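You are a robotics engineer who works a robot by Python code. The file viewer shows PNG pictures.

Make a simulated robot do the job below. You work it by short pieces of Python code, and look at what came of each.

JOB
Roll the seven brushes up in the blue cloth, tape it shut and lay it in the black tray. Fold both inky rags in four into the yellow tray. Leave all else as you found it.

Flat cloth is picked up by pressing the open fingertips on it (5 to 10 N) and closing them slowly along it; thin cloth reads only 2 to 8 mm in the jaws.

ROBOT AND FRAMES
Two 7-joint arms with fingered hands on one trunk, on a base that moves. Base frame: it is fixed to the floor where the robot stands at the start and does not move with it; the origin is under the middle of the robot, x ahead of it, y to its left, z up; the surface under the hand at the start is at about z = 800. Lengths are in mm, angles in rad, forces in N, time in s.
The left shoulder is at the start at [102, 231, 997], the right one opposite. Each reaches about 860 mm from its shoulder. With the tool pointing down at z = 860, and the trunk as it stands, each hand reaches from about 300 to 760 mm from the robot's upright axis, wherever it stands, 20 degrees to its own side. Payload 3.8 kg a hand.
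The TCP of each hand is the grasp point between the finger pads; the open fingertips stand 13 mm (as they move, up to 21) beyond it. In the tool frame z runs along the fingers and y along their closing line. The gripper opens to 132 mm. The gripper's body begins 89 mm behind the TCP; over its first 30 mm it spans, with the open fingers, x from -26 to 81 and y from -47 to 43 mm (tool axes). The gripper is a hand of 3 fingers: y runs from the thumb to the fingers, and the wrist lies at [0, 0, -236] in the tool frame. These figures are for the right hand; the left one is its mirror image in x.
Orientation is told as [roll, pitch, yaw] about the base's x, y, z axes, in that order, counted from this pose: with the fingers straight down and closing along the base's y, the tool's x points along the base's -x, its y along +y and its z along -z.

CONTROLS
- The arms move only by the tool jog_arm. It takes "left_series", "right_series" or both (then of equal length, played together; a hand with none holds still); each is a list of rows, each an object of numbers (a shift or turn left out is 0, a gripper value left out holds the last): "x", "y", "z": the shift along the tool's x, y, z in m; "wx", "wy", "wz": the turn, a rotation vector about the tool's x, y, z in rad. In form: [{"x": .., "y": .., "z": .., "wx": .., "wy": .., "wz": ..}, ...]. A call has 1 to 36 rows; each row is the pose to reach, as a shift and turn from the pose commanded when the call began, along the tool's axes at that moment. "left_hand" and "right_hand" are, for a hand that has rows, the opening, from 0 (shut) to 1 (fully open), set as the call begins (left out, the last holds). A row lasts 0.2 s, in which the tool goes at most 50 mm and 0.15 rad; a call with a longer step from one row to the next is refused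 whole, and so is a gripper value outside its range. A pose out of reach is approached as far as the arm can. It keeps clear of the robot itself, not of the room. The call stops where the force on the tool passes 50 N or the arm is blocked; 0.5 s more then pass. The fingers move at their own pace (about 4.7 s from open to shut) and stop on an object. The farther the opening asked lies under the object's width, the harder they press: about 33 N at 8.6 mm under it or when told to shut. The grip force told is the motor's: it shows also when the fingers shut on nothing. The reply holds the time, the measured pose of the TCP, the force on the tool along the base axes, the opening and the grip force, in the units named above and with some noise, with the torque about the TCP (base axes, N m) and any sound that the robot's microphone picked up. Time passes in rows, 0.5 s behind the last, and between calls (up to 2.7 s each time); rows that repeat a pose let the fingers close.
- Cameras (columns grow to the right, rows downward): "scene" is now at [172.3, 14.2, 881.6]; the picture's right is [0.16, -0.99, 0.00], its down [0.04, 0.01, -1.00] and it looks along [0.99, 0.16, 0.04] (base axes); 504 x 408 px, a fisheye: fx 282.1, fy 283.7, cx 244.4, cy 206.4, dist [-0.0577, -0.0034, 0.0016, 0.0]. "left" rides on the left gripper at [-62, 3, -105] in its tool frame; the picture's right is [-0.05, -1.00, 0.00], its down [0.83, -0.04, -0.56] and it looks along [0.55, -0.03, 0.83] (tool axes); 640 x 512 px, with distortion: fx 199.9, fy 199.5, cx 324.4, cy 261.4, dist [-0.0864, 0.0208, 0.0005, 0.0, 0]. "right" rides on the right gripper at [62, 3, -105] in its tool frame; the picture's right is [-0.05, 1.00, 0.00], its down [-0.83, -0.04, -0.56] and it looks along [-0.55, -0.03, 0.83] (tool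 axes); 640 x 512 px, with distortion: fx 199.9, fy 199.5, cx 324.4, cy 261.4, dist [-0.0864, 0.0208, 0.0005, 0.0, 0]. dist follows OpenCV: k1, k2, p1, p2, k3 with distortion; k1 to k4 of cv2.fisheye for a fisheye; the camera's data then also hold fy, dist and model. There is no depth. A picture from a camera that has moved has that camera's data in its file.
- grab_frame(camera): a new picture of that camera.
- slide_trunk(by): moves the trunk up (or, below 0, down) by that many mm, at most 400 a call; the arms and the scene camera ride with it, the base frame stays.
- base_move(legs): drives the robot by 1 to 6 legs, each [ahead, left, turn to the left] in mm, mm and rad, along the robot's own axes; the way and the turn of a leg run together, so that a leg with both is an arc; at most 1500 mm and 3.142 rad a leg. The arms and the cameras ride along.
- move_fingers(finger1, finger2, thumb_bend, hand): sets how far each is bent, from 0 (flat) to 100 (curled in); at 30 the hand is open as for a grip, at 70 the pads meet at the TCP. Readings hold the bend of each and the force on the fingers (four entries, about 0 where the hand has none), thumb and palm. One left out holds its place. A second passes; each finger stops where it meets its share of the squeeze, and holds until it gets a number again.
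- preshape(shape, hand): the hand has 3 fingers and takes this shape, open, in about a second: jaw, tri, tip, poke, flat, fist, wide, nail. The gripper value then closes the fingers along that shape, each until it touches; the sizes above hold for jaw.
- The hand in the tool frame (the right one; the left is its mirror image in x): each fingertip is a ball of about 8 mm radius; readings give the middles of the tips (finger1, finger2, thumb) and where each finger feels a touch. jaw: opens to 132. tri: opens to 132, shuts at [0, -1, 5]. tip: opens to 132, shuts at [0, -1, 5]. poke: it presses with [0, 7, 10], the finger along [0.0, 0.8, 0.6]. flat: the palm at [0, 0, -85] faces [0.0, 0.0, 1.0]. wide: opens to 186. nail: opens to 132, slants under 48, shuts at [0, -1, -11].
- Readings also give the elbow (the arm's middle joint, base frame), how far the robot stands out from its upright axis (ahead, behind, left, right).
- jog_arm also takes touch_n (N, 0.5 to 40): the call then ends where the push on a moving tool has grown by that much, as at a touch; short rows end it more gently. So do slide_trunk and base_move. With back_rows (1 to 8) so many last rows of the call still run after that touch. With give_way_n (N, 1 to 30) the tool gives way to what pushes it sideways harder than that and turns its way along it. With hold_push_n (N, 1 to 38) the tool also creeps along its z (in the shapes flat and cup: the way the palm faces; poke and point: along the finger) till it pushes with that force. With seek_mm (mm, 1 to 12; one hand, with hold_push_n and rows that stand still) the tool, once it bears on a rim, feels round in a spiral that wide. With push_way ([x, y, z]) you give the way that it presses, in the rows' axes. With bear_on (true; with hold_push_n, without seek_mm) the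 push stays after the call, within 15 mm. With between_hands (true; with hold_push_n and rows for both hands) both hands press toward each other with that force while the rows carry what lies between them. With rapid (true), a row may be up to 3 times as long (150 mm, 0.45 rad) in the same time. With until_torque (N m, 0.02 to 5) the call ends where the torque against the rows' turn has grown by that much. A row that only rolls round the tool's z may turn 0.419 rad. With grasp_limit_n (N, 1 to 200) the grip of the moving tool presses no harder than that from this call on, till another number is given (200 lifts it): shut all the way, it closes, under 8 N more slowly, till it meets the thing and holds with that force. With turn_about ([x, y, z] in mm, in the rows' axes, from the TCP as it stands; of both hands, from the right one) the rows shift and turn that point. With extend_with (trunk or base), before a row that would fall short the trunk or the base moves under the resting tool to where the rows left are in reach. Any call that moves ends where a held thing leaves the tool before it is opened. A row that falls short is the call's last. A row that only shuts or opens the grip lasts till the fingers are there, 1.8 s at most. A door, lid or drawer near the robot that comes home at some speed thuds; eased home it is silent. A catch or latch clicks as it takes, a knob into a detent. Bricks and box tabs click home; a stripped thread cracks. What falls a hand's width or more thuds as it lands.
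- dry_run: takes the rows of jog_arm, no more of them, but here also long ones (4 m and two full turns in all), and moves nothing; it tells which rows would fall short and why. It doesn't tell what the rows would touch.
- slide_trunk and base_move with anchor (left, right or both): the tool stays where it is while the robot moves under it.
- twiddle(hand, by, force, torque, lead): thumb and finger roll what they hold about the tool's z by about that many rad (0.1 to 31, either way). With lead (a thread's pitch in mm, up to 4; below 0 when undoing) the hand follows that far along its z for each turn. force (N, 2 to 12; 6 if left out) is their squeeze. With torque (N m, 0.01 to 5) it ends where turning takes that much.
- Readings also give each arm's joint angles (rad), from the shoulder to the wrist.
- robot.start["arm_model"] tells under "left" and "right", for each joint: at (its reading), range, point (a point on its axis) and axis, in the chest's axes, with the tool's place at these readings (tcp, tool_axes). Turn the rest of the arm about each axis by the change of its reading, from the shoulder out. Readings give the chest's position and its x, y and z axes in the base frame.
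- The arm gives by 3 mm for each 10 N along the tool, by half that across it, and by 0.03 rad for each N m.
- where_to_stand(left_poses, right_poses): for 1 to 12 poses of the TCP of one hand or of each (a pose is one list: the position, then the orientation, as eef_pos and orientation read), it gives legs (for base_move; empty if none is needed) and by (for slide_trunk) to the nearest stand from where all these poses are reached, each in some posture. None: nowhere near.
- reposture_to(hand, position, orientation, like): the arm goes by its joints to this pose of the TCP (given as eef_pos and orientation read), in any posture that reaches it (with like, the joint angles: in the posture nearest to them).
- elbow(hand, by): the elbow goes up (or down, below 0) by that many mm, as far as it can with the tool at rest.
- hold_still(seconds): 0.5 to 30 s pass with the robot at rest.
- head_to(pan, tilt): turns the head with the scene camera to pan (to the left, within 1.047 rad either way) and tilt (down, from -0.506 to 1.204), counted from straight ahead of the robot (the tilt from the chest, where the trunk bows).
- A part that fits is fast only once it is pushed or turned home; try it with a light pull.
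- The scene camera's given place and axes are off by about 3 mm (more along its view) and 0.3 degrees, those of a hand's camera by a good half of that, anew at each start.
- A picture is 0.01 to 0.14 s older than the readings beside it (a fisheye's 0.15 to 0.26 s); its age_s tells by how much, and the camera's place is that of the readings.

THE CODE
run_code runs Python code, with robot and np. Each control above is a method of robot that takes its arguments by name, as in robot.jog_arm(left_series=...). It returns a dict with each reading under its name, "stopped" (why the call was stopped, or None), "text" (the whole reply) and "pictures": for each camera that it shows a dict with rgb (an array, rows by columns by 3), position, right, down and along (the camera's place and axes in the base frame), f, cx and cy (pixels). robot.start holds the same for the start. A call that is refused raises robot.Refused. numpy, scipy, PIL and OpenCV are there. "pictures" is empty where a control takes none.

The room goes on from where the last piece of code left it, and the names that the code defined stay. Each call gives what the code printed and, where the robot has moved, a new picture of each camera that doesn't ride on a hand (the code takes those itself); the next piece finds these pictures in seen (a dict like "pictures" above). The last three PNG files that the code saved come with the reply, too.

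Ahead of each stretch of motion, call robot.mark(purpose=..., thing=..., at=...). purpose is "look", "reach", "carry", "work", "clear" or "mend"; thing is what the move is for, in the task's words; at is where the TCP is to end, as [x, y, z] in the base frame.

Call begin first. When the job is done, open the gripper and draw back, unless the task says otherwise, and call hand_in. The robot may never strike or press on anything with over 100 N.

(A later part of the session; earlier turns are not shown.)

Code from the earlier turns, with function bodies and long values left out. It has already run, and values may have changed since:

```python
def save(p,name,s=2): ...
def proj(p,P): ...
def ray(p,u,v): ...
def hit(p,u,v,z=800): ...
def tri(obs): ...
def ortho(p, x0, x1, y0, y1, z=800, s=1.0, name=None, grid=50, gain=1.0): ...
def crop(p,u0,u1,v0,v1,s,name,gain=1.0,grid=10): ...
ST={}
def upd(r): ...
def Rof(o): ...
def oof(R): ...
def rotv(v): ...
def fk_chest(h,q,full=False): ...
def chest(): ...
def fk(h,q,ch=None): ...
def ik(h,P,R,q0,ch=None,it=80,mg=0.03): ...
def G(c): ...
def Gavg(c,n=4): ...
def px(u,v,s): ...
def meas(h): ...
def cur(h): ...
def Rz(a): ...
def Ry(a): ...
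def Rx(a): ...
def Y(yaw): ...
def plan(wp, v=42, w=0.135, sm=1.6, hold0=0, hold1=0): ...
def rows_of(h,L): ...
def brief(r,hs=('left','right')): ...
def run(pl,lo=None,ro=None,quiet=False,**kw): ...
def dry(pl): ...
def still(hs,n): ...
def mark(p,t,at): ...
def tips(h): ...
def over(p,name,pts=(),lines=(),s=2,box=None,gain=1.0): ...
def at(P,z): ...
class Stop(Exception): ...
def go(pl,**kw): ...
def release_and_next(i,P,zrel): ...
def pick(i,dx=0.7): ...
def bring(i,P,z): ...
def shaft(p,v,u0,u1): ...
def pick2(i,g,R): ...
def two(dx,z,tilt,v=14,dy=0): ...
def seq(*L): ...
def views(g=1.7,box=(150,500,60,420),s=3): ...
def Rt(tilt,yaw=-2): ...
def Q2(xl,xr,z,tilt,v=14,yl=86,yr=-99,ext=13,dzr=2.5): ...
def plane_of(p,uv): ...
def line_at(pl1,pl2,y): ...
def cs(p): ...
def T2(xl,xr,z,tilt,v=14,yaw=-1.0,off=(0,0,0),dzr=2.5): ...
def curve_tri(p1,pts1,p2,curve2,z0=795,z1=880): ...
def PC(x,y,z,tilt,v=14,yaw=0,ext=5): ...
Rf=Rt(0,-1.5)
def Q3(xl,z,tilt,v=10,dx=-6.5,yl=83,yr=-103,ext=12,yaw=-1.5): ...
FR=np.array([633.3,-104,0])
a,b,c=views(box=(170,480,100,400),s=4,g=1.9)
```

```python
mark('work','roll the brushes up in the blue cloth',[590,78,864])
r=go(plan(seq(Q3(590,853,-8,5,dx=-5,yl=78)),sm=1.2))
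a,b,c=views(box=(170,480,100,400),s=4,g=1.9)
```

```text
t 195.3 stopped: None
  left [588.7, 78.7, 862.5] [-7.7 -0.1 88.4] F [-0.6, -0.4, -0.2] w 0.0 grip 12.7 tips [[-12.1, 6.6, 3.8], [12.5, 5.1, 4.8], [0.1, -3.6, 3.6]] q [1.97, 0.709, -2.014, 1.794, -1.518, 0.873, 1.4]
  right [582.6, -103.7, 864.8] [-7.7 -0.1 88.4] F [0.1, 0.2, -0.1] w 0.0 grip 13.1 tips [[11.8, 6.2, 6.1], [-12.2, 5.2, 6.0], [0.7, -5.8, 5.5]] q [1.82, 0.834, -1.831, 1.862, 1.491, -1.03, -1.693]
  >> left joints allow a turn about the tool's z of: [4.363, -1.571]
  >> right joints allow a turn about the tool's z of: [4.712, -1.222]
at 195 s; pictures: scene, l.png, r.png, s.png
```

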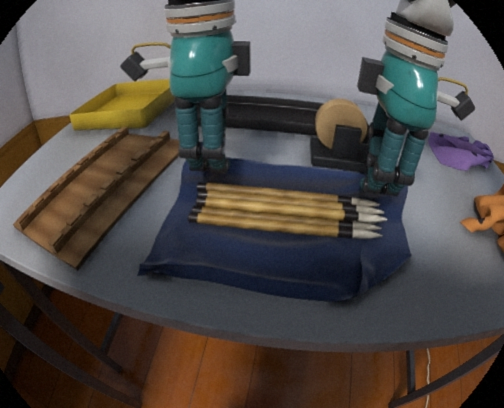

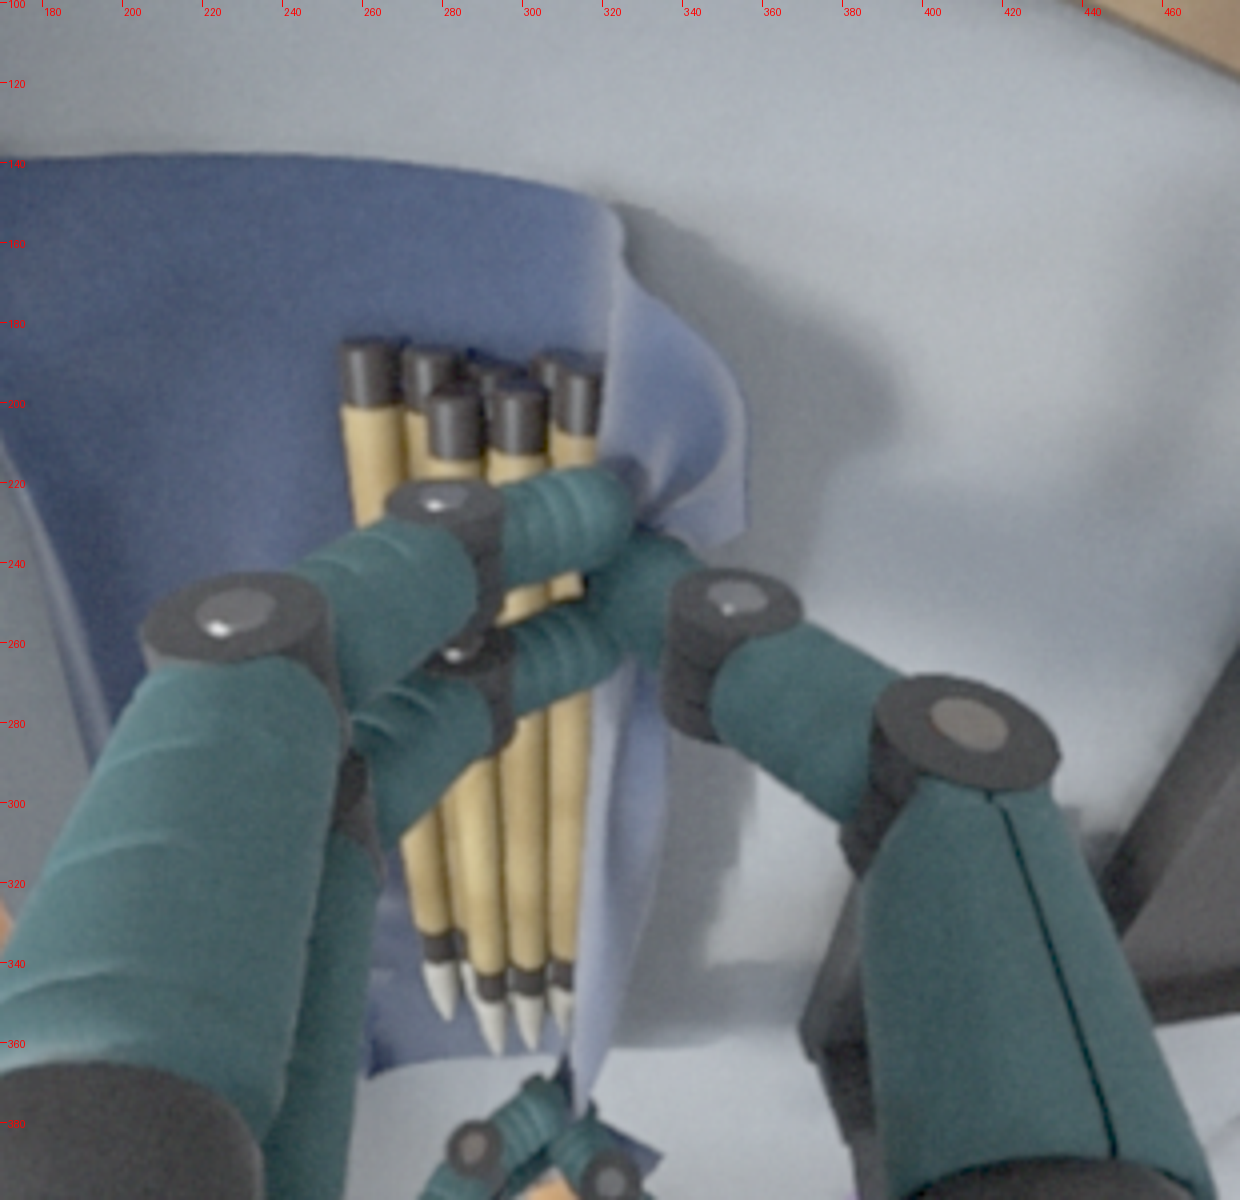

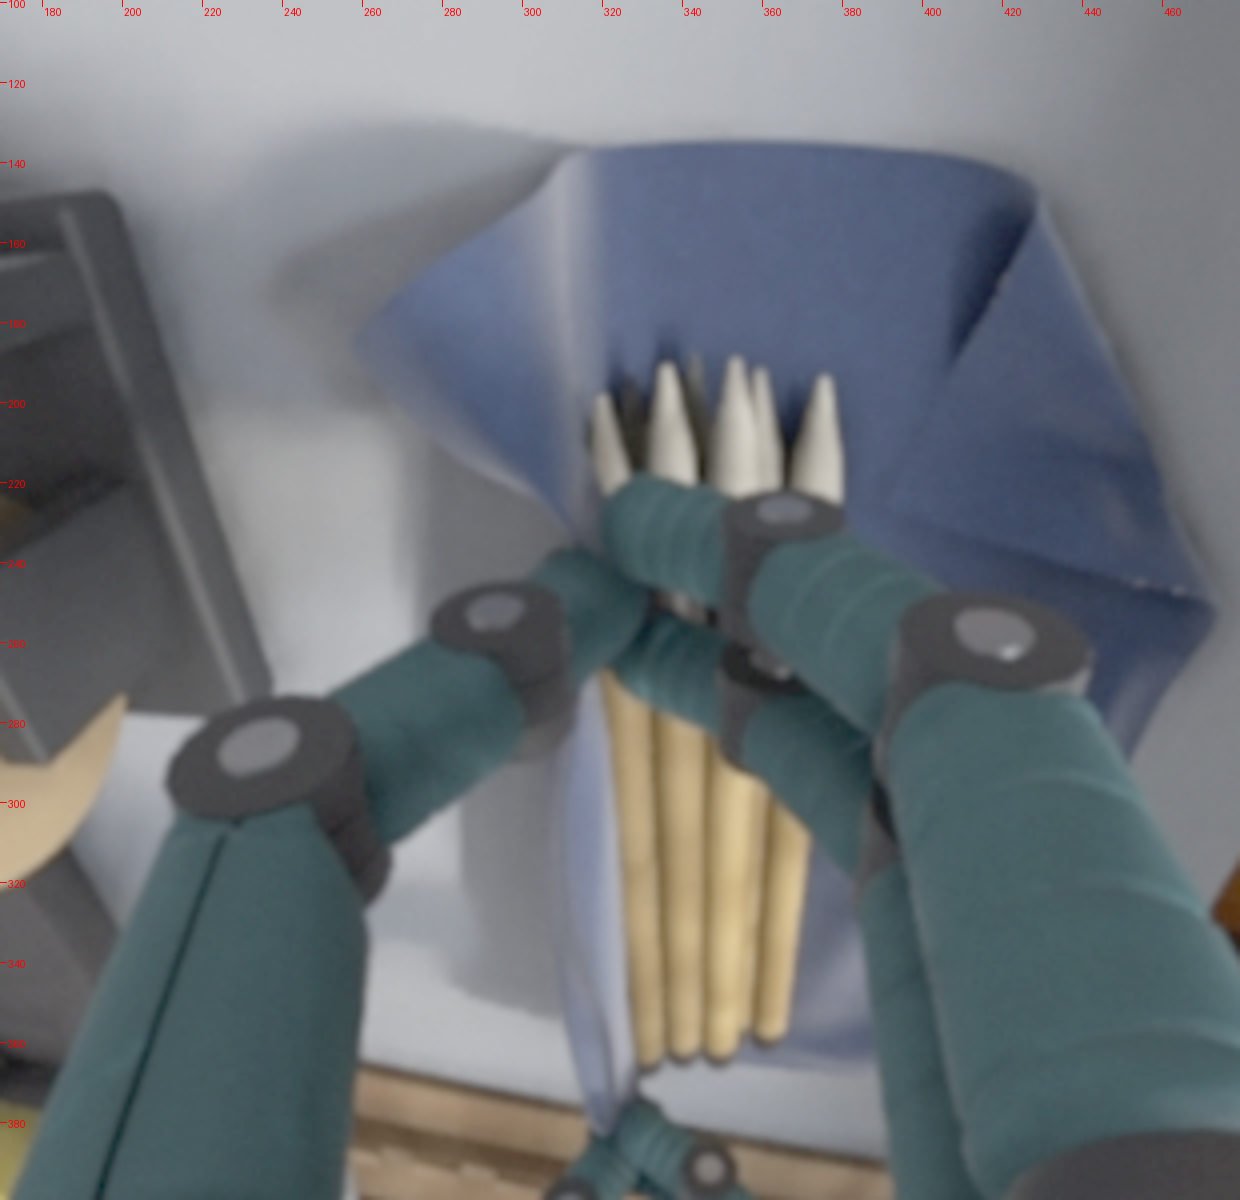

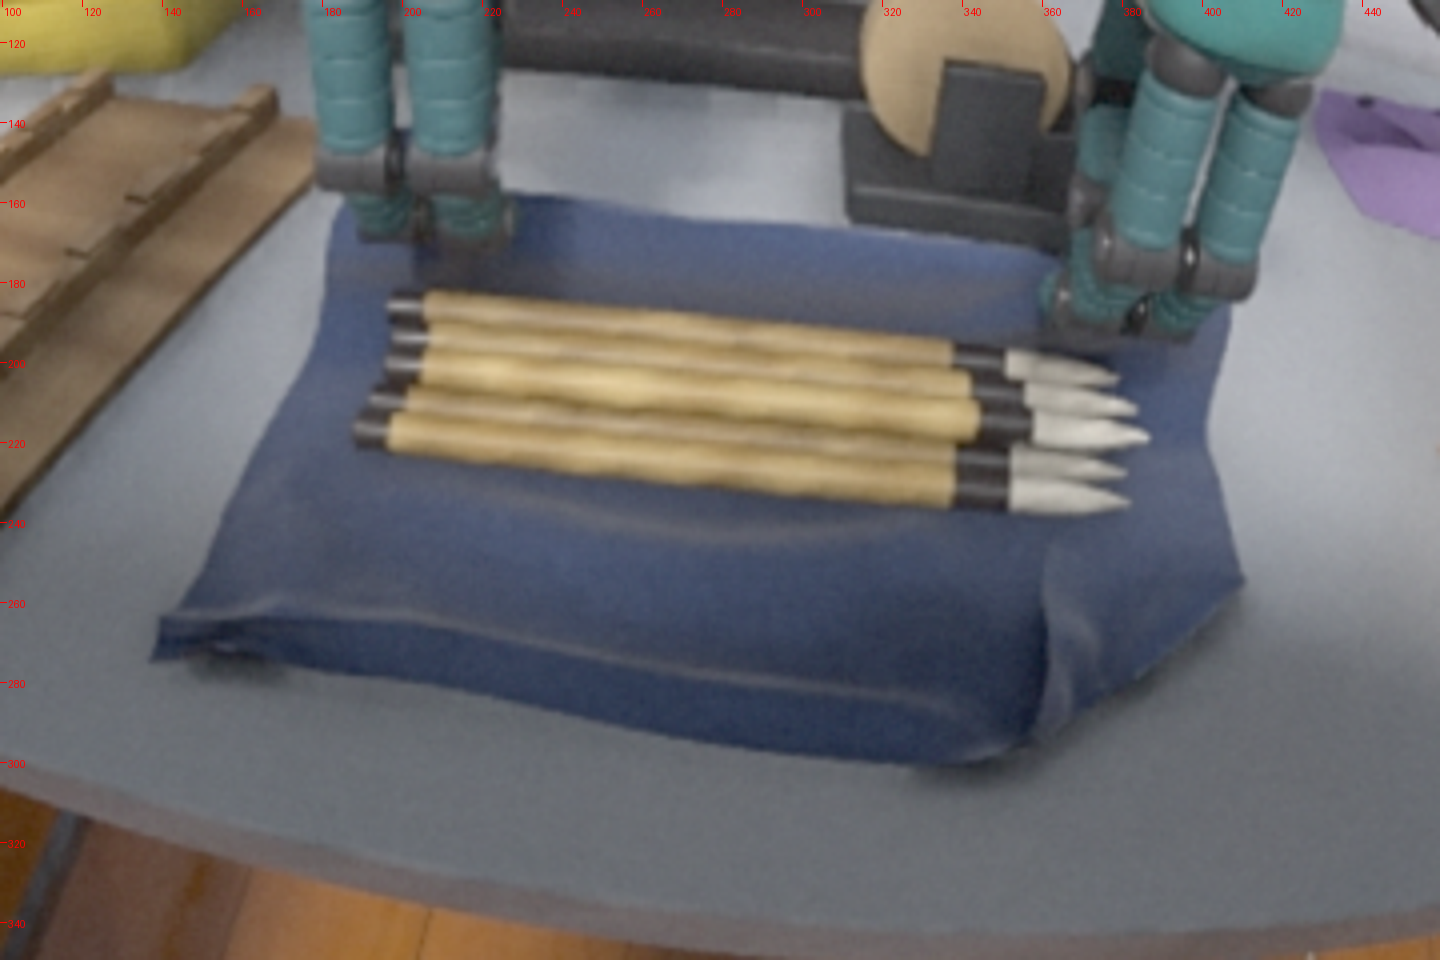

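```python
a,b,c=views(1.3,None,1) if False else (G('left'),G('right'),G('scene'))
from PIL import Image
Image.fromarray(a['rgb']).resize((1280,1024),Image.LANCZOS).save('l.png')
Image.fromarray(b['rgb']).resize((1280,1024),Image.LANCZOS).save('r.png')
Image.fromarray(c['rgb']).resize((1260,1020),Image.LANCZOS).save('s.png')
print(meas('left'),meas('right'))
```

```text
(array([588.7,  78.7, 862.5]), array([[-0.02779269, -0.99064517,  0.13360282],
       [-0.99961171,  0.02781069, -0.00173179],
       [-0.002     , -0.13359908, -0.99103344]])) (array([ 582.6, -103.7,  864.8]), array([[-0.02779269, -0.99051107,  0.1345934 ],
       [-0.99961171,  0.02780895, -0.0017596 ],
       [-0.002     , -0.13459004, -0.99089935]]))
at 195 s; pictures: l.png, r.png, s.png
```

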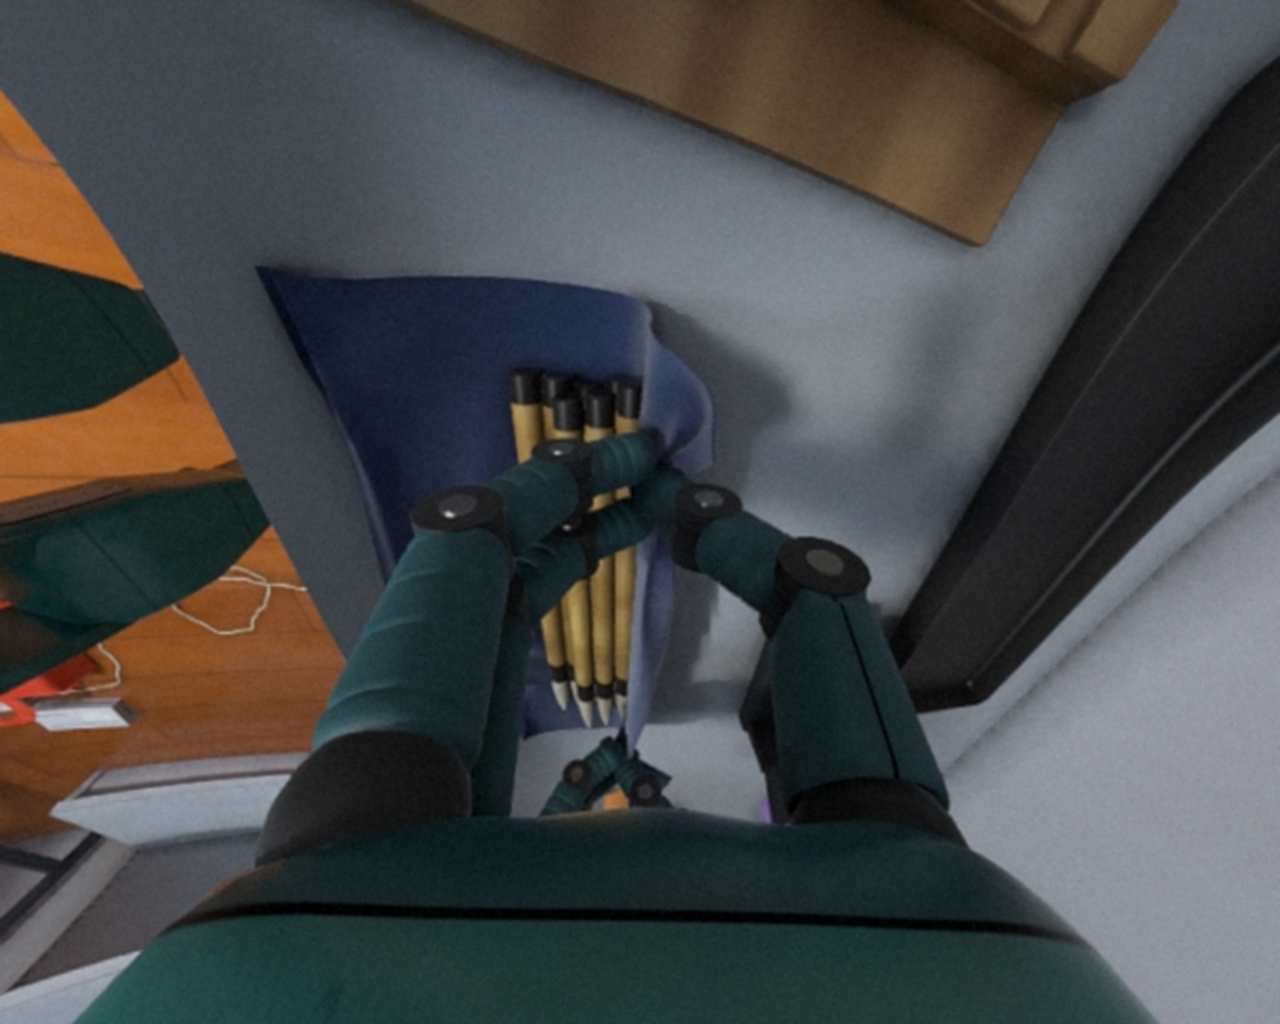

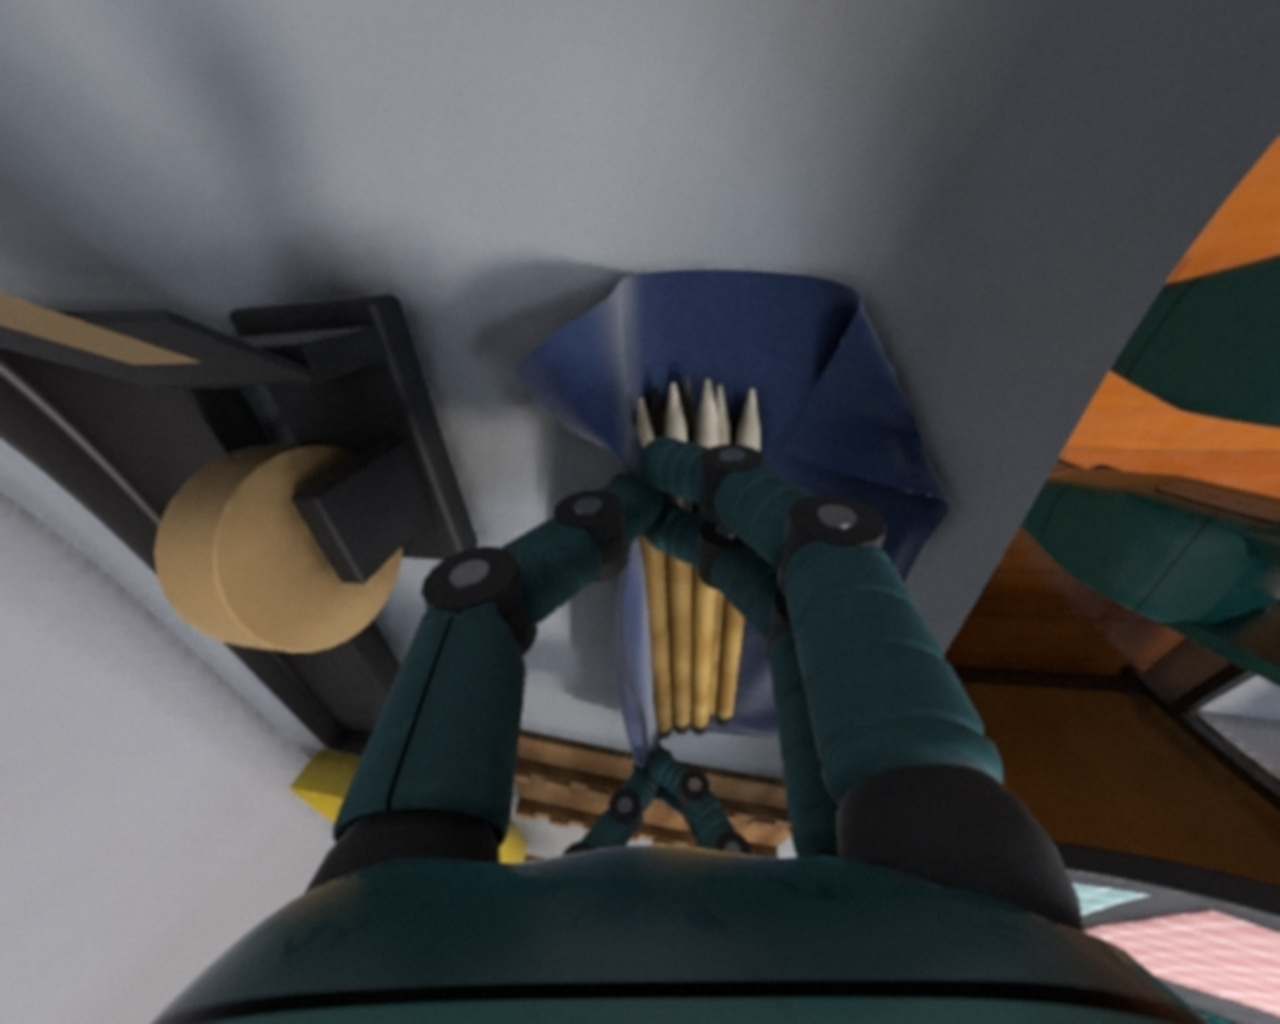

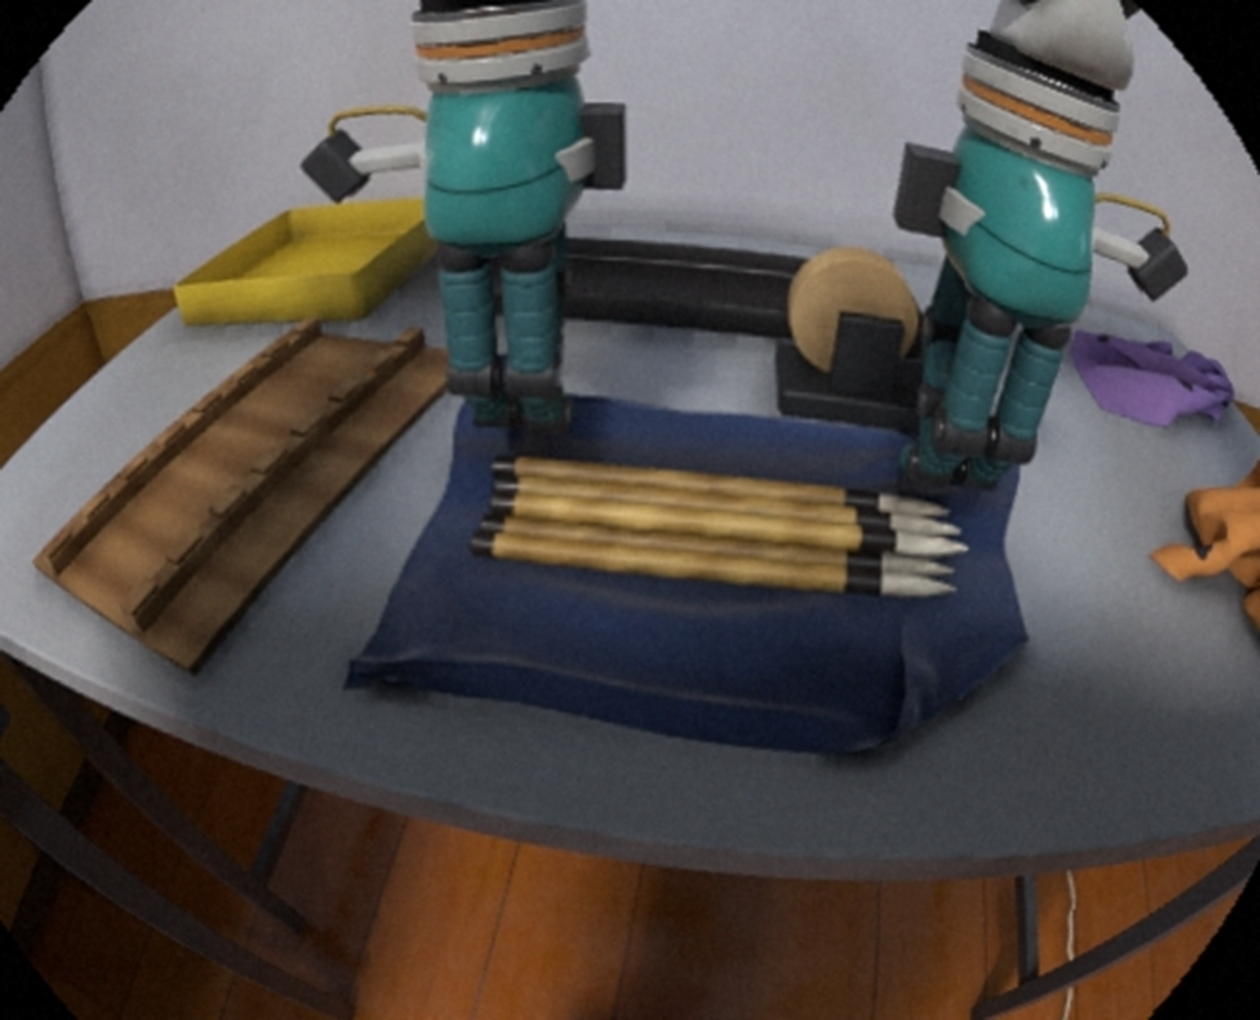

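```python
a,b,c=Gavg('left',4),Gavg('right',4),Gavg('scene',4)
crop(a,240,370,140,240,9,'l.png',gain=1.7)
crop(b,290,420,130,240,9,'r.png',gain=1.7)
crop(c,170,240,160,240,12,'s.png',gain=1.5)
print(tips('left'),tips('right'))
print({k:v for k,v in ST.items() if k not in('pictures','text')})
```

```text
[[583.00572417  90.97227144 857.876519  ]
 [583.94159453  66.3383756  857.0366842 ]
 [592.7445135   78.4936859  859.41303627]] [[ 576.95189733 -115.33373623  857.89745573]
 [ 578.59597367  -91.37068823  858.17913567]
 [ 589.06577303 -104.57069788  860.12927582]]
{'stopped': None, 'time': 195.3, 'left_eef_pos': [588.7, 78.7, 862.5], 'left_orientation': [-0.134, -0.002, 1.543], 'left_ft_force': [-0.6, -0.4, -0.2], 'left_ft_torque': [0.04, -0.12, 0.01], 'left_width': 0.0, 'left_finger_force': 12.7, 'left_shape': 'jaw', 'left_bend': [71.0, 71.0, 70.0], 'left_finger forces': [0.0, 0.0, 0.1, 0.0, 0.0, 0.0], 'left_fingertips': [[-12.1, 6.6, 3.8], [12.5, 5.1, 4.8], [0.1, -3.6, 3.6]], 'left_joint angles': [1.97, 0.709, -2.014, 1.794, -1.518, 0.873, 1.4], 'left_elbow': [471.1, 302.1, 1277.0], 'right_eef_pos': [582.6, -103.7, 864.8], 'right_orientation': [-0.135, -0.002, 1.543], 'right_ft_force': [0.1, 0.2, -0.1], 'right_ft_torque': [0.01, 0.0, -0.01], 'right_width': 0.0, 'right_finger_force': 13.1, 'right_shape': 'jaw', 'right_bend': [71.0, 71.0, 70.0], 'right_finger forces': [0.1, 0.1, 0.1, 0.0, 0.0, 0.0], 'right_fingertips': [[11.8, 6.2, 6.1], [-12.2, 5.2, 6.0], [0.7, -5.8, 5.5]], 'right_joint angles': [1.82, 0.834, -1.831, 1.862, 1.491, -1.03, -1.693], 'right_elbow': [462.9, -350.1, 1244.2], 'trunk travel left (down, up)': [-471.0, 10.0], 'robot x, y, heading': [131.6, -2.3, -0.002], 'stands out': [510.0, 280.0, 380.0, 420.0], 'chest position': [121.7, -0.1, 1175.1], 'chest axes':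 [[0.9849, 0.0, -0.1732], [0.0, 1.0, 0.0], [0.1732, 0.0, 0.9849]], 'head pan, tilt': [0.119, 0.721], 'arm_model': {'left': {'at': [2.82255, 1.33553, -1.74987, 1.41546, -1.05749, 1.88391, -0.91228], 'range': [[-1.15192, 2.96706], [-0.40143, 2.56563], [-2.56563, 2.56563], [0.03491, 2.51327], [-2.86234, 2.86234], [-2.00713, 2.00713], [-3.00197, 3.00197]], 'point': [[20.0, 173.9, 0.0], [26.4, 231.2, 38.0], [41.9, 296.8, 107.3], [90.8, 429.2, 285.9], [136.8, 396.3, 368.0], [228.7, 277.5, 503.7], [259.0, 277.5, 457.8]], 'axis': [[0.0, -0.9553, -0.2955], [-0.9495, -0.0927, 0.2996], [-0.16, -0.6786, -0.7169], [0.8863, 0.221, -0.407], [-0.4541, 0.5871, -0.6701], [0.5144, 0.7869, 0.3409], [-0.5522, -0.0002, 0.8337]], 'slides': [False, False, False, False, False, False, False], 'tcp': [359.2, 277.6, 306.6], 'tool_axes': [[-0.8337, 0.0065, -0.5522], [0.0053, 1.0, 0.0037], [0.5522, 0.0002, -0.8337]]}, 'right': {'at': [2.79549, 1.16187, -1.40813, 1.49749, 2.1766, -2.00852, -0.49847], 'range': [[-1.15192, 2.96706], [-0.40143, 2.56563], [-2.56563, 2.56563], [0.03491, 2.51327], [-2.86234, 2.86234], [-2.00713, 2.00713], [-3.00197, 3.00197]], 'point': [[20.0, -173.9, 0.0], [26.9, -231.2, 37.8], [48.3, -283.8, 116.1], [101.1, -381.9, 314.6], [118.7, -323.9, 393.9], [142.5, -162.8, 514.0], [173.4, -162.8, 468.5]], 'axis': [[0.0, -0.9553, 0.2955], [0.9407, -0.1003, -0.3241], [0.2209, -0.5442, 0.8094], [-0.97, -0.0359, 0.2405], [0.1177, 0.7961, 0.5936], [0.7273, -0.4762, 0.4943], [0.5625, 0.0008, -0.8268]], 'slides': [False, False, False, False, False, False, False], 'tcp': [275.4, -162.6, 318.6], 'tool_axes': [[-0.8268, -0.0021, -0.5625], [-0.0022, 1.0, -0.0005], [0.5625, 0.0008, -0.8268]]}}, "left joints allow a turn about the tool's z of": [4.363, -1.571], 'left_mean force': [-0.73, -0.03,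 5.71], 'left_touch': [None, None, [2.7, -5.6, 13.6]], 'right_mean force': [-0.15, 0.94, 5.03], 'stopped in row 4 (left hand)': 'the held thing left the tool; the commanded pose is now the measured one', 'stopped in row 25 (left hand)': "the force on the tool changed by as much as was asked; the commanded pose now lies on the row's line, as far along as the tool got", "right joints allow a turn about the tool's z of": [4.712, -1.222], 'right_touch': [None, None, [-1.2, -5.6, 15.4]]}
at 195 s; pictures: l.png, r.png, s.png
```

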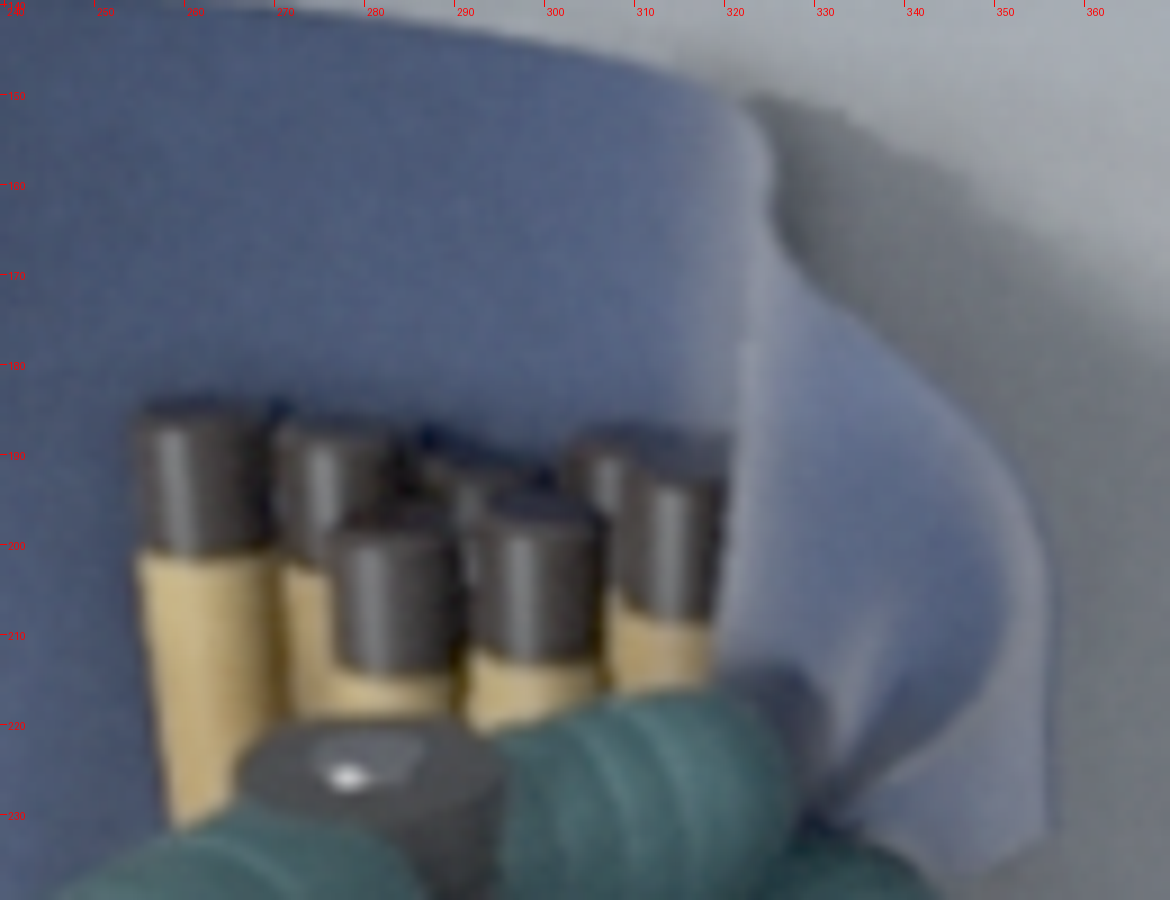

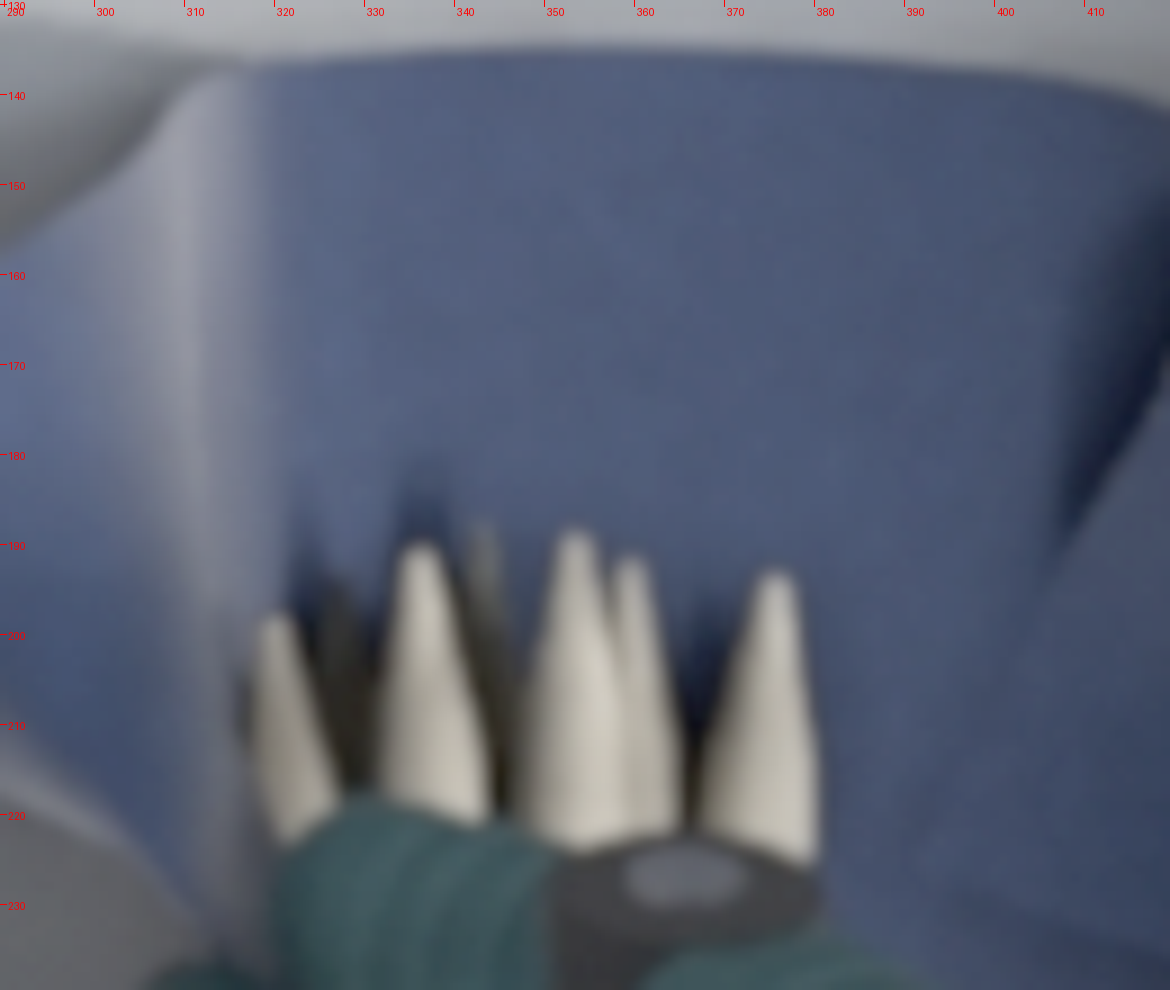

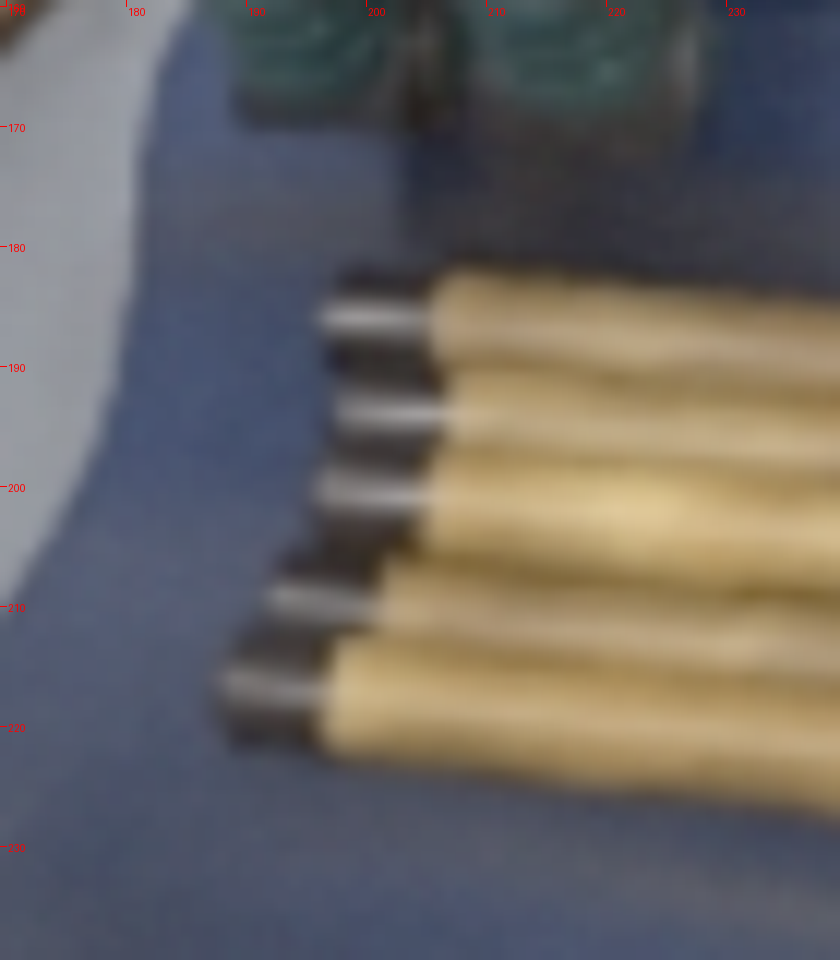

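```python
ortho(b,420,640,-200,0,z=805,s=5,name='r.png',grid=20,gain=2.0)
ortho(cs(c),420,640,-200,160,z=802,s=3.3,name='s.png',grid=20,gain=1.9)
ortho(a,420,640,-40,160,z=802,s=5,name='l.png',grid=20,gain=2.0)
```

```text
at 195 s; pictures: r.png, s.png, l.png
```

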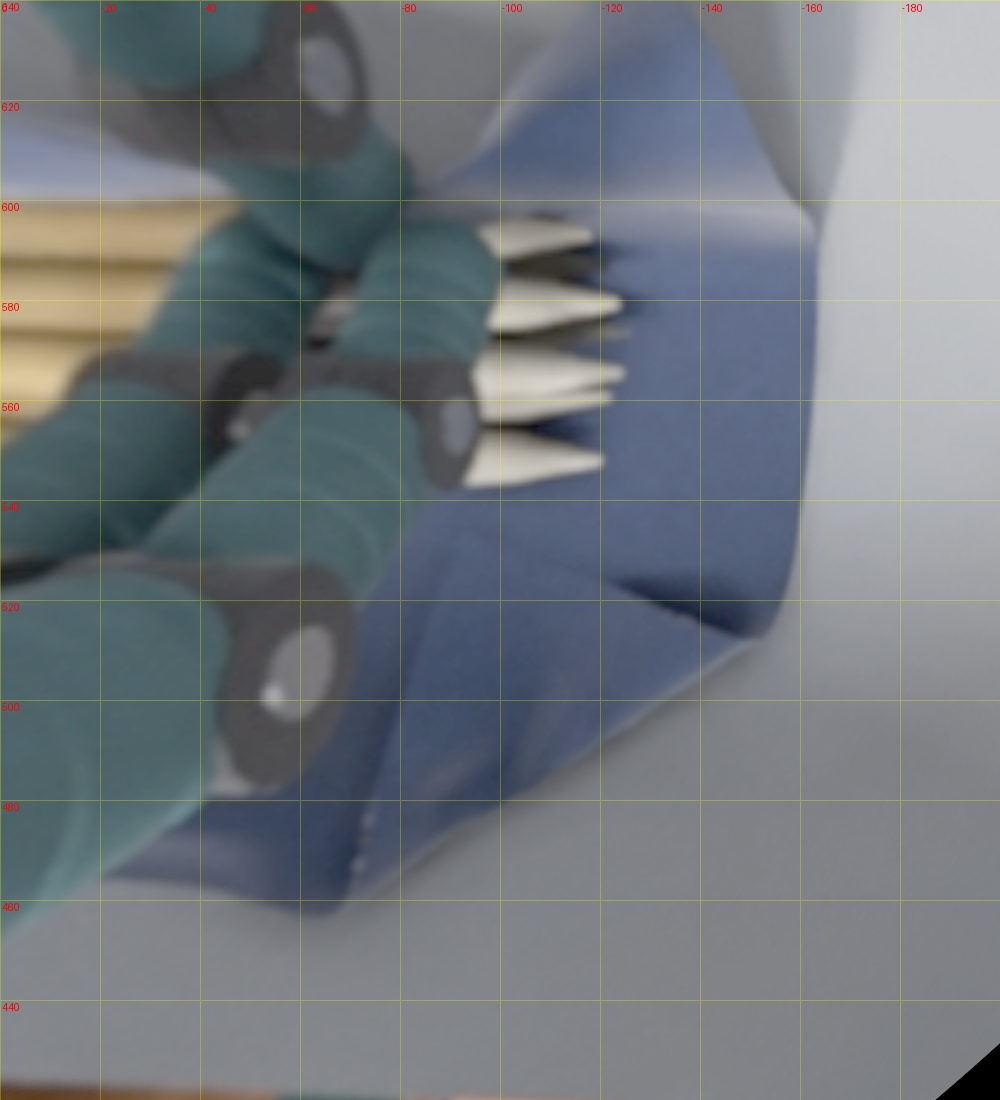

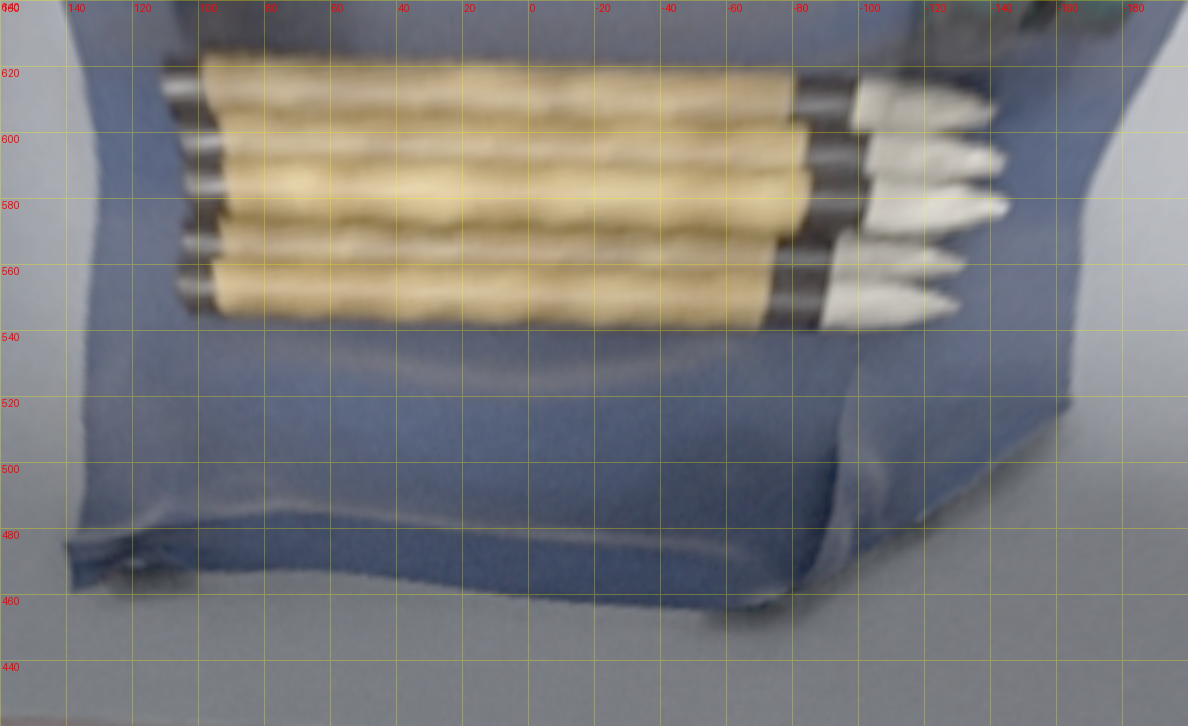

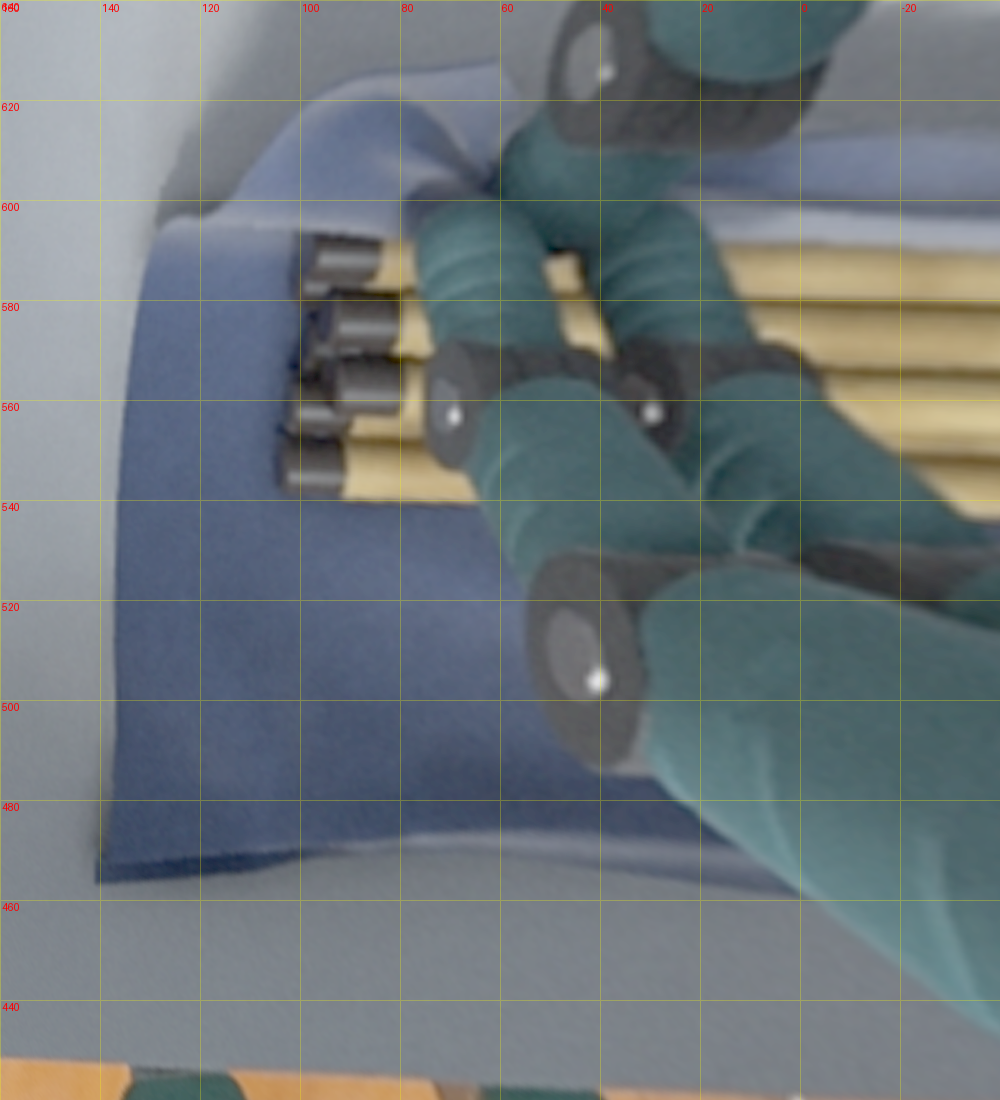

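```python
W=seq(Q3(579,852.5,-15,7,dx=-5,yl=78),Q3(568,849,-24,7,dx=-5,yl=78))
pl=plan(W)
full=plan(seq(Q3(579,852.5,-15,7,dx=-5,yl=78),Q3(568,849,-24,7,dx=-5,yl=78),Q3(556,838,-40,7,dx=-5,yl=78)))
dry(full)
mark('work','blue cloth',pl['left'][-1][0])
r=go(pl)
a,b,c=Gavg('left',3),Gavg('right',3),Gavg('scene',3)
crop(a,220,400,130,270,6,'l.png',gain=1.7)
crop(b,260,440,120,260,6,'r.png',gain=1.7)
over(c,'s.png',s=4,box=(120,450,120,330),gain=1.6)
```

```text
dry 9 rows: every row is in reach
left fingertips at the last pose, as now bent (base frame): [[546.0, 91.0, 838.0], [546.0, 67.0, 837.0], [554.0, 79.0, 844.0]]
right fingertips at the last pose, as now bent (base frame): [[543.0, -115.0, 841.0], [544.0, -91.0, 842.0], [551.0, -103.0, 849.0]]
t 197.1 stopped: None
  left [563.0, 78.4, 857.5] [-23.8   0.2  88.4] F [-0.6, -0.1, -0.3] w 0.0 grip 13.3 tips [[-12.1, 6.6, 3.8], [12.5, 5.1, 4.8], [0.1, -3.6, 3.6]] q [2.016, 0.682, -2.114, 2.098, -2.14, 0.902, 2.059]
  right [558.7, -102.7, 862.6] [-24.1  -0.1  88.5] F [0.3, 0.2, -0.2] w 0.0 grip 13.6 tips [[11.8, 6.2, 6.1], [-12.2, 5.2, 6.0], [0.7, -5.8, 5.5]] q [1.815, 0.836, -1.894, 2.159, 0.965, -1.114, -1.19]
  >> left joints allow a turn about the tool's z of: [5.585, -2.094]
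  >> right joints allow a turn about the tool's z of: [5.236, -2.443]
at 198 s; pictures: scene, l.png, r.png, s.png
```

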